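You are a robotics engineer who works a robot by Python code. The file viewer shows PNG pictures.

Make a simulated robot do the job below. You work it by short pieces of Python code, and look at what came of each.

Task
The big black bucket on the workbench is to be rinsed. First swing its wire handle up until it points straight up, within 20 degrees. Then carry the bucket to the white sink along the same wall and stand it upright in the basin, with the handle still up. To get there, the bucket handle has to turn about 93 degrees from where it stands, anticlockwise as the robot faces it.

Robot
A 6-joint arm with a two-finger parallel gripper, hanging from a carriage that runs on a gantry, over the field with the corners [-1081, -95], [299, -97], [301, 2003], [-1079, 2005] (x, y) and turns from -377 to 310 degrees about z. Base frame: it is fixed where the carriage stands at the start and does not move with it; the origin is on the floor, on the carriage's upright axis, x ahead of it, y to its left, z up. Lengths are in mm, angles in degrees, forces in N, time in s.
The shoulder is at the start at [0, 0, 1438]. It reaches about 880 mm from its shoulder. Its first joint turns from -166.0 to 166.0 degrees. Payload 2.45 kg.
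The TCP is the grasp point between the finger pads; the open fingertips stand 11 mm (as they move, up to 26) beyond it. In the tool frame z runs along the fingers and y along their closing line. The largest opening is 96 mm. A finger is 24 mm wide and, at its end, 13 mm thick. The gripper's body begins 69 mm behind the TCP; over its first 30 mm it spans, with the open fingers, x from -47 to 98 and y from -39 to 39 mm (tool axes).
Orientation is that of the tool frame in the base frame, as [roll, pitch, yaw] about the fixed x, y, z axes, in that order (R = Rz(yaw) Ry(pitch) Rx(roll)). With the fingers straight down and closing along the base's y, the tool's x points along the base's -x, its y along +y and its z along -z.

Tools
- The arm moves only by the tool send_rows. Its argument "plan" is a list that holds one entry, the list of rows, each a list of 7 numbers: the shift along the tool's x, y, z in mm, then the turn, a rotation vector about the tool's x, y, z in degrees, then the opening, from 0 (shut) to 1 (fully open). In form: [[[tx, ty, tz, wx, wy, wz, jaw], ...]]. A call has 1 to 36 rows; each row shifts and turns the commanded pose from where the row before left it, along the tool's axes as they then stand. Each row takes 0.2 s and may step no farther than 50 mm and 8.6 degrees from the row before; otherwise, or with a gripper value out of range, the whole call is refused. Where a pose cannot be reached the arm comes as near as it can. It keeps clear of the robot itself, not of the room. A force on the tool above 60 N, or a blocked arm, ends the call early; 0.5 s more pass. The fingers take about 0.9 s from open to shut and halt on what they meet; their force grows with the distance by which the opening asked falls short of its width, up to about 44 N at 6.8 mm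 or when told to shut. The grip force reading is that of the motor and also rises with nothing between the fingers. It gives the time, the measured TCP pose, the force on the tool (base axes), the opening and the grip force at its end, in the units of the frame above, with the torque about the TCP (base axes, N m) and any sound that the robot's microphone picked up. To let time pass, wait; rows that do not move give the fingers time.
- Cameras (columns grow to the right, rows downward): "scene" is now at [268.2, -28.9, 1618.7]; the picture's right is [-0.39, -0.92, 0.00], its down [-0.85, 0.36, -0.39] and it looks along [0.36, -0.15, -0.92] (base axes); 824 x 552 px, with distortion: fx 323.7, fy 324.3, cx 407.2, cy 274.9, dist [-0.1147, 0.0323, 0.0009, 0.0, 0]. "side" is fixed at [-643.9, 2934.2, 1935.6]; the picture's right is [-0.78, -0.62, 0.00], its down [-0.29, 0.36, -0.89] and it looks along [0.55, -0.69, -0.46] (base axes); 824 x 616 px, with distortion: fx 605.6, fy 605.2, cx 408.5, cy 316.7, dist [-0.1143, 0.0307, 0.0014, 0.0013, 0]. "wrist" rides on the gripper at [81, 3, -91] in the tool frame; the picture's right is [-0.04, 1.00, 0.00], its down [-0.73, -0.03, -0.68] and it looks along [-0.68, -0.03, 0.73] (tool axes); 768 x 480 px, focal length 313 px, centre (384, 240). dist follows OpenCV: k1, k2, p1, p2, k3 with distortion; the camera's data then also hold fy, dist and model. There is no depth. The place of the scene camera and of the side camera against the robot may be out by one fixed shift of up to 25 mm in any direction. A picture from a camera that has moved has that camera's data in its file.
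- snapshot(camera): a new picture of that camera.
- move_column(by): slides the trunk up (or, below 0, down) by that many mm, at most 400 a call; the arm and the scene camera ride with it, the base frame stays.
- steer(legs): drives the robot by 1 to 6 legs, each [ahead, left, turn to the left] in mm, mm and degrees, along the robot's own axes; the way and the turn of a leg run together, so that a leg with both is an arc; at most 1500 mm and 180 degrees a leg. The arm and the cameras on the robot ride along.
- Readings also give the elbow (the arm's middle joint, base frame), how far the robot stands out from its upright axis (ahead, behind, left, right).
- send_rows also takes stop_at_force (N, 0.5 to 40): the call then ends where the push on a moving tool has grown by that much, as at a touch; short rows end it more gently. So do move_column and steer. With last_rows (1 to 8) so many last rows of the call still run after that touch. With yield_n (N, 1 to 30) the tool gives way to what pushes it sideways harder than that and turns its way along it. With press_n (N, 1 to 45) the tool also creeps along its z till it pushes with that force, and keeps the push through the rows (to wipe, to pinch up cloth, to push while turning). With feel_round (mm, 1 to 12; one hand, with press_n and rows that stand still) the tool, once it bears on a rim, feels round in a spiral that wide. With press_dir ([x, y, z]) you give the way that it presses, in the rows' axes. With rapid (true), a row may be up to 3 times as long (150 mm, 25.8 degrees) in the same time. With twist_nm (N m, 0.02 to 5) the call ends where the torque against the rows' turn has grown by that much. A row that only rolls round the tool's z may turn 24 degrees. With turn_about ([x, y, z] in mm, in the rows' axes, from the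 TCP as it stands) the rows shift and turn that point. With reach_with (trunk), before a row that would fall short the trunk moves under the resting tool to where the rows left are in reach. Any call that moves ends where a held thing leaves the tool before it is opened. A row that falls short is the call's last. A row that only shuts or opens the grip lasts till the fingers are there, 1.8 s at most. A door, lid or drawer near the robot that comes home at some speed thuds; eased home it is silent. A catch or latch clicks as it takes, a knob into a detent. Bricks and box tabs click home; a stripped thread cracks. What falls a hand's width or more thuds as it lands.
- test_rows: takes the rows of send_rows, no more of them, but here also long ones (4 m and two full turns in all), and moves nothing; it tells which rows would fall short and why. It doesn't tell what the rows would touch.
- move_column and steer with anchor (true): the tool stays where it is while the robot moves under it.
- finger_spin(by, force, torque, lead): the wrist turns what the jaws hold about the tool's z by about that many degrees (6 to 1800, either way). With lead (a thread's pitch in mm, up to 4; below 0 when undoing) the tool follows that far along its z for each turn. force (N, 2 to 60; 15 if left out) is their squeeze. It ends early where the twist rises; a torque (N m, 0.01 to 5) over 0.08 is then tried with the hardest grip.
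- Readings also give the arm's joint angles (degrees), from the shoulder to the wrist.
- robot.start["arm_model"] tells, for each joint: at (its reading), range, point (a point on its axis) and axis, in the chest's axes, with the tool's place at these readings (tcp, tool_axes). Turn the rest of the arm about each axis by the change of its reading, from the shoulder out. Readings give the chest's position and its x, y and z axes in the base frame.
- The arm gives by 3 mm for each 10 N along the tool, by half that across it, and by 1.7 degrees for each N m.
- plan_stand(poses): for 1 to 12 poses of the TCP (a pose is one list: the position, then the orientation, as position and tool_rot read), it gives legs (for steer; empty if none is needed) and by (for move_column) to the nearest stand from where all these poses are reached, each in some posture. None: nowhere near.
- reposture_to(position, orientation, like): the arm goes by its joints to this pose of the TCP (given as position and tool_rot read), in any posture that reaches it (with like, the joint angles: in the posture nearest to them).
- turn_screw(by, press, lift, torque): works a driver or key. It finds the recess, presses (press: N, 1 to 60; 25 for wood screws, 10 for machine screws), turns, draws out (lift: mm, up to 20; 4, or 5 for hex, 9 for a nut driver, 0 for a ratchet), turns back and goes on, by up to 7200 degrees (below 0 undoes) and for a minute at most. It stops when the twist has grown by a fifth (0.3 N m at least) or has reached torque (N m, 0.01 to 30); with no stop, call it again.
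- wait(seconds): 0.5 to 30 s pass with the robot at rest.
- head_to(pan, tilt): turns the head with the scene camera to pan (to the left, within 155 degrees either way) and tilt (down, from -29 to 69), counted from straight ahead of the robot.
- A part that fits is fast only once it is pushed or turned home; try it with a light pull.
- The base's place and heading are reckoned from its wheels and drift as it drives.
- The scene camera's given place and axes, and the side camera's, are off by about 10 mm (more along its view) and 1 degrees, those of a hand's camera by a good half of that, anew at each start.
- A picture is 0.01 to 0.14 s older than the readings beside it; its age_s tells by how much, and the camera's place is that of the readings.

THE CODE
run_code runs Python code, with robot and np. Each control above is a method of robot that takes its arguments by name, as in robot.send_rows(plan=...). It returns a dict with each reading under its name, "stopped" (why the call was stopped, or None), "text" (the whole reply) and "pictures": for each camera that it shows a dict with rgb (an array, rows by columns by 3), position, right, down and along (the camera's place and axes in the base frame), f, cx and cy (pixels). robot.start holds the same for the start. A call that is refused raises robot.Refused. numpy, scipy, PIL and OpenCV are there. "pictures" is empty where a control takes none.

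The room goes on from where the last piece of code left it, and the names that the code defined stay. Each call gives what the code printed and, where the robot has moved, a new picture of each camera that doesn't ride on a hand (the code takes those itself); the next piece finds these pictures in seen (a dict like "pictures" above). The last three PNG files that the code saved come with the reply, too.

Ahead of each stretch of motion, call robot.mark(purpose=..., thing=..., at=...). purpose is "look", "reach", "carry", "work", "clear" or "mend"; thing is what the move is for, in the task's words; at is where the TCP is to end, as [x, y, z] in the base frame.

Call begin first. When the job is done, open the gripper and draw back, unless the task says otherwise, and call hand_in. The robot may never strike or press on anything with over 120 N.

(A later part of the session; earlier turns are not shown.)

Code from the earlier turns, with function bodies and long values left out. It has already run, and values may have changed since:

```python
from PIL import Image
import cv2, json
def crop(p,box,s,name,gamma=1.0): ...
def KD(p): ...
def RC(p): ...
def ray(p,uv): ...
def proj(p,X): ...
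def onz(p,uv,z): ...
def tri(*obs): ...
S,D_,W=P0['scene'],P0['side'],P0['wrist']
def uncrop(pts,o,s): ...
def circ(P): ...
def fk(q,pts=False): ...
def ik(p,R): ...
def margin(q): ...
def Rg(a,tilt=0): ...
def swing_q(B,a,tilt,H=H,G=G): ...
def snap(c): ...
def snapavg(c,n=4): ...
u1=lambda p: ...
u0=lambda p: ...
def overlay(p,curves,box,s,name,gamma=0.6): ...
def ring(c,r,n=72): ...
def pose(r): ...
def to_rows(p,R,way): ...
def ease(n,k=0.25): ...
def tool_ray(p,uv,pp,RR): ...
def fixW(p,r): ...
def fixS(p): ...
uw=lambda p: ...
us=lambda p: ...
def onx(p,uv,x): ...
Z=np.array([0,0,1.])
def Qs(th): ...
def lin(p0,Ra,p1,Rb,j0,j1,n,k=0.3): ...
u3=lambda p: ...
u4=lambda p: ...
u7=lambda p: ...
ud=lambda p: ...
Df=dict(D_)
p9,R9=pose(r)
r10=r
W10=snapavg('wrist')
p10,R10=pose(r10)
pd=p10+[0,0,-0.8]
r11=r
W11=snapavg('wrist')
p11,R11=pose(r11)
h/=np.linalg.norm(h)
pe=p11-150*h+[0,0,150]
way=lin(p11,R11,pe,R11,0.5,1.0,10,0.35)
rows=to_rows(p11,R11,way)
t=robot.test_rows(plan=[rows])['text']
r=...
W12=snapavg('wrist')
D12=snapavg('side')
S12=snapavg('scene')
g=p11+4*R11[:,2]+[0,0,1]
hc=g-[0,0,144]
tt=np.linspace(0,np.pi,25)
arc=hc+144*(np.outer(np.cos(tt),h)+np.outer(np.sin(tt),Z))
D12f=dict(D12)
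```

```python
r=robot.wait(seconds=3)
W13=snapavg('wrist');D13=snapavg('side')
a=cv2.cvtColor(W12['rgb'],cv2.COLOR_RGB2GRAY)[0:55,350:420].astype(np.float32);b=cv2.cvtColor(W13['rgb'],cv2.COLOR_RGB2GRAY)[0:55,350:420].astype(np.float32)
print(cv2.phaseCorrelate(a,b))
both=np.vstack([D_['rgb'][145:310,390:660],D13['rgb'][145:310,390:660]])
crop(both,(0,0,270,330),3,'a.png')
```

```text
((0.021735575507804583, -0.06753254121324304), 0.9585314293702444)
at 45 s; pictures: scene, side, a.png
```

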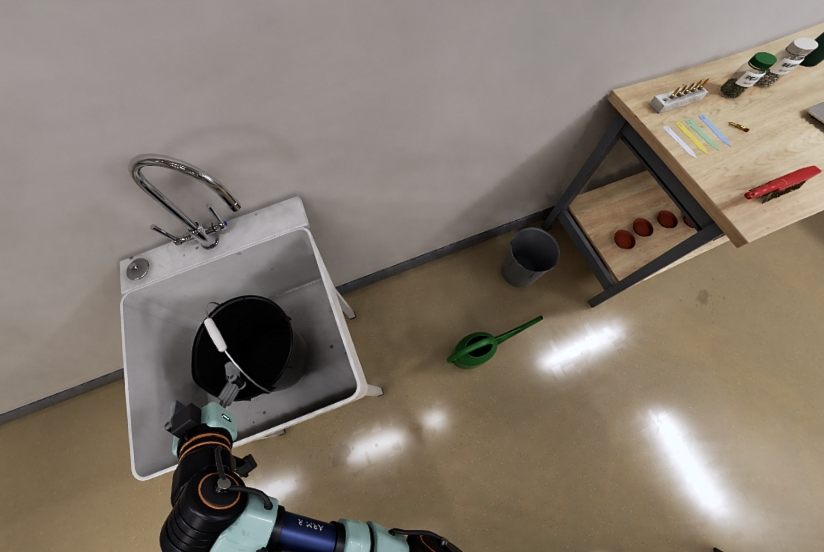

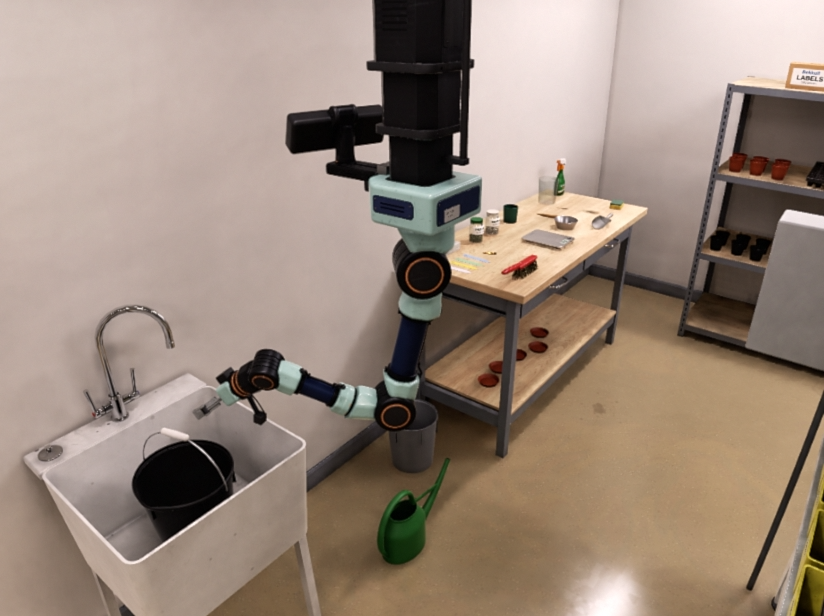

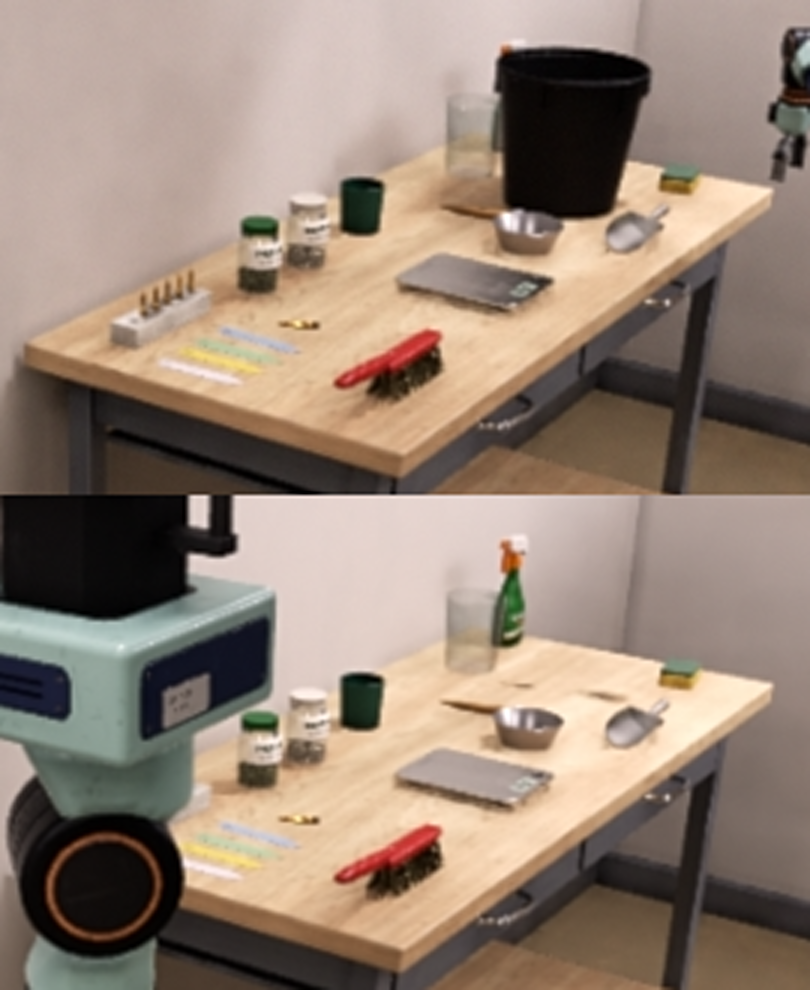

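Request:
hand_in()

```text
Handed in.
```

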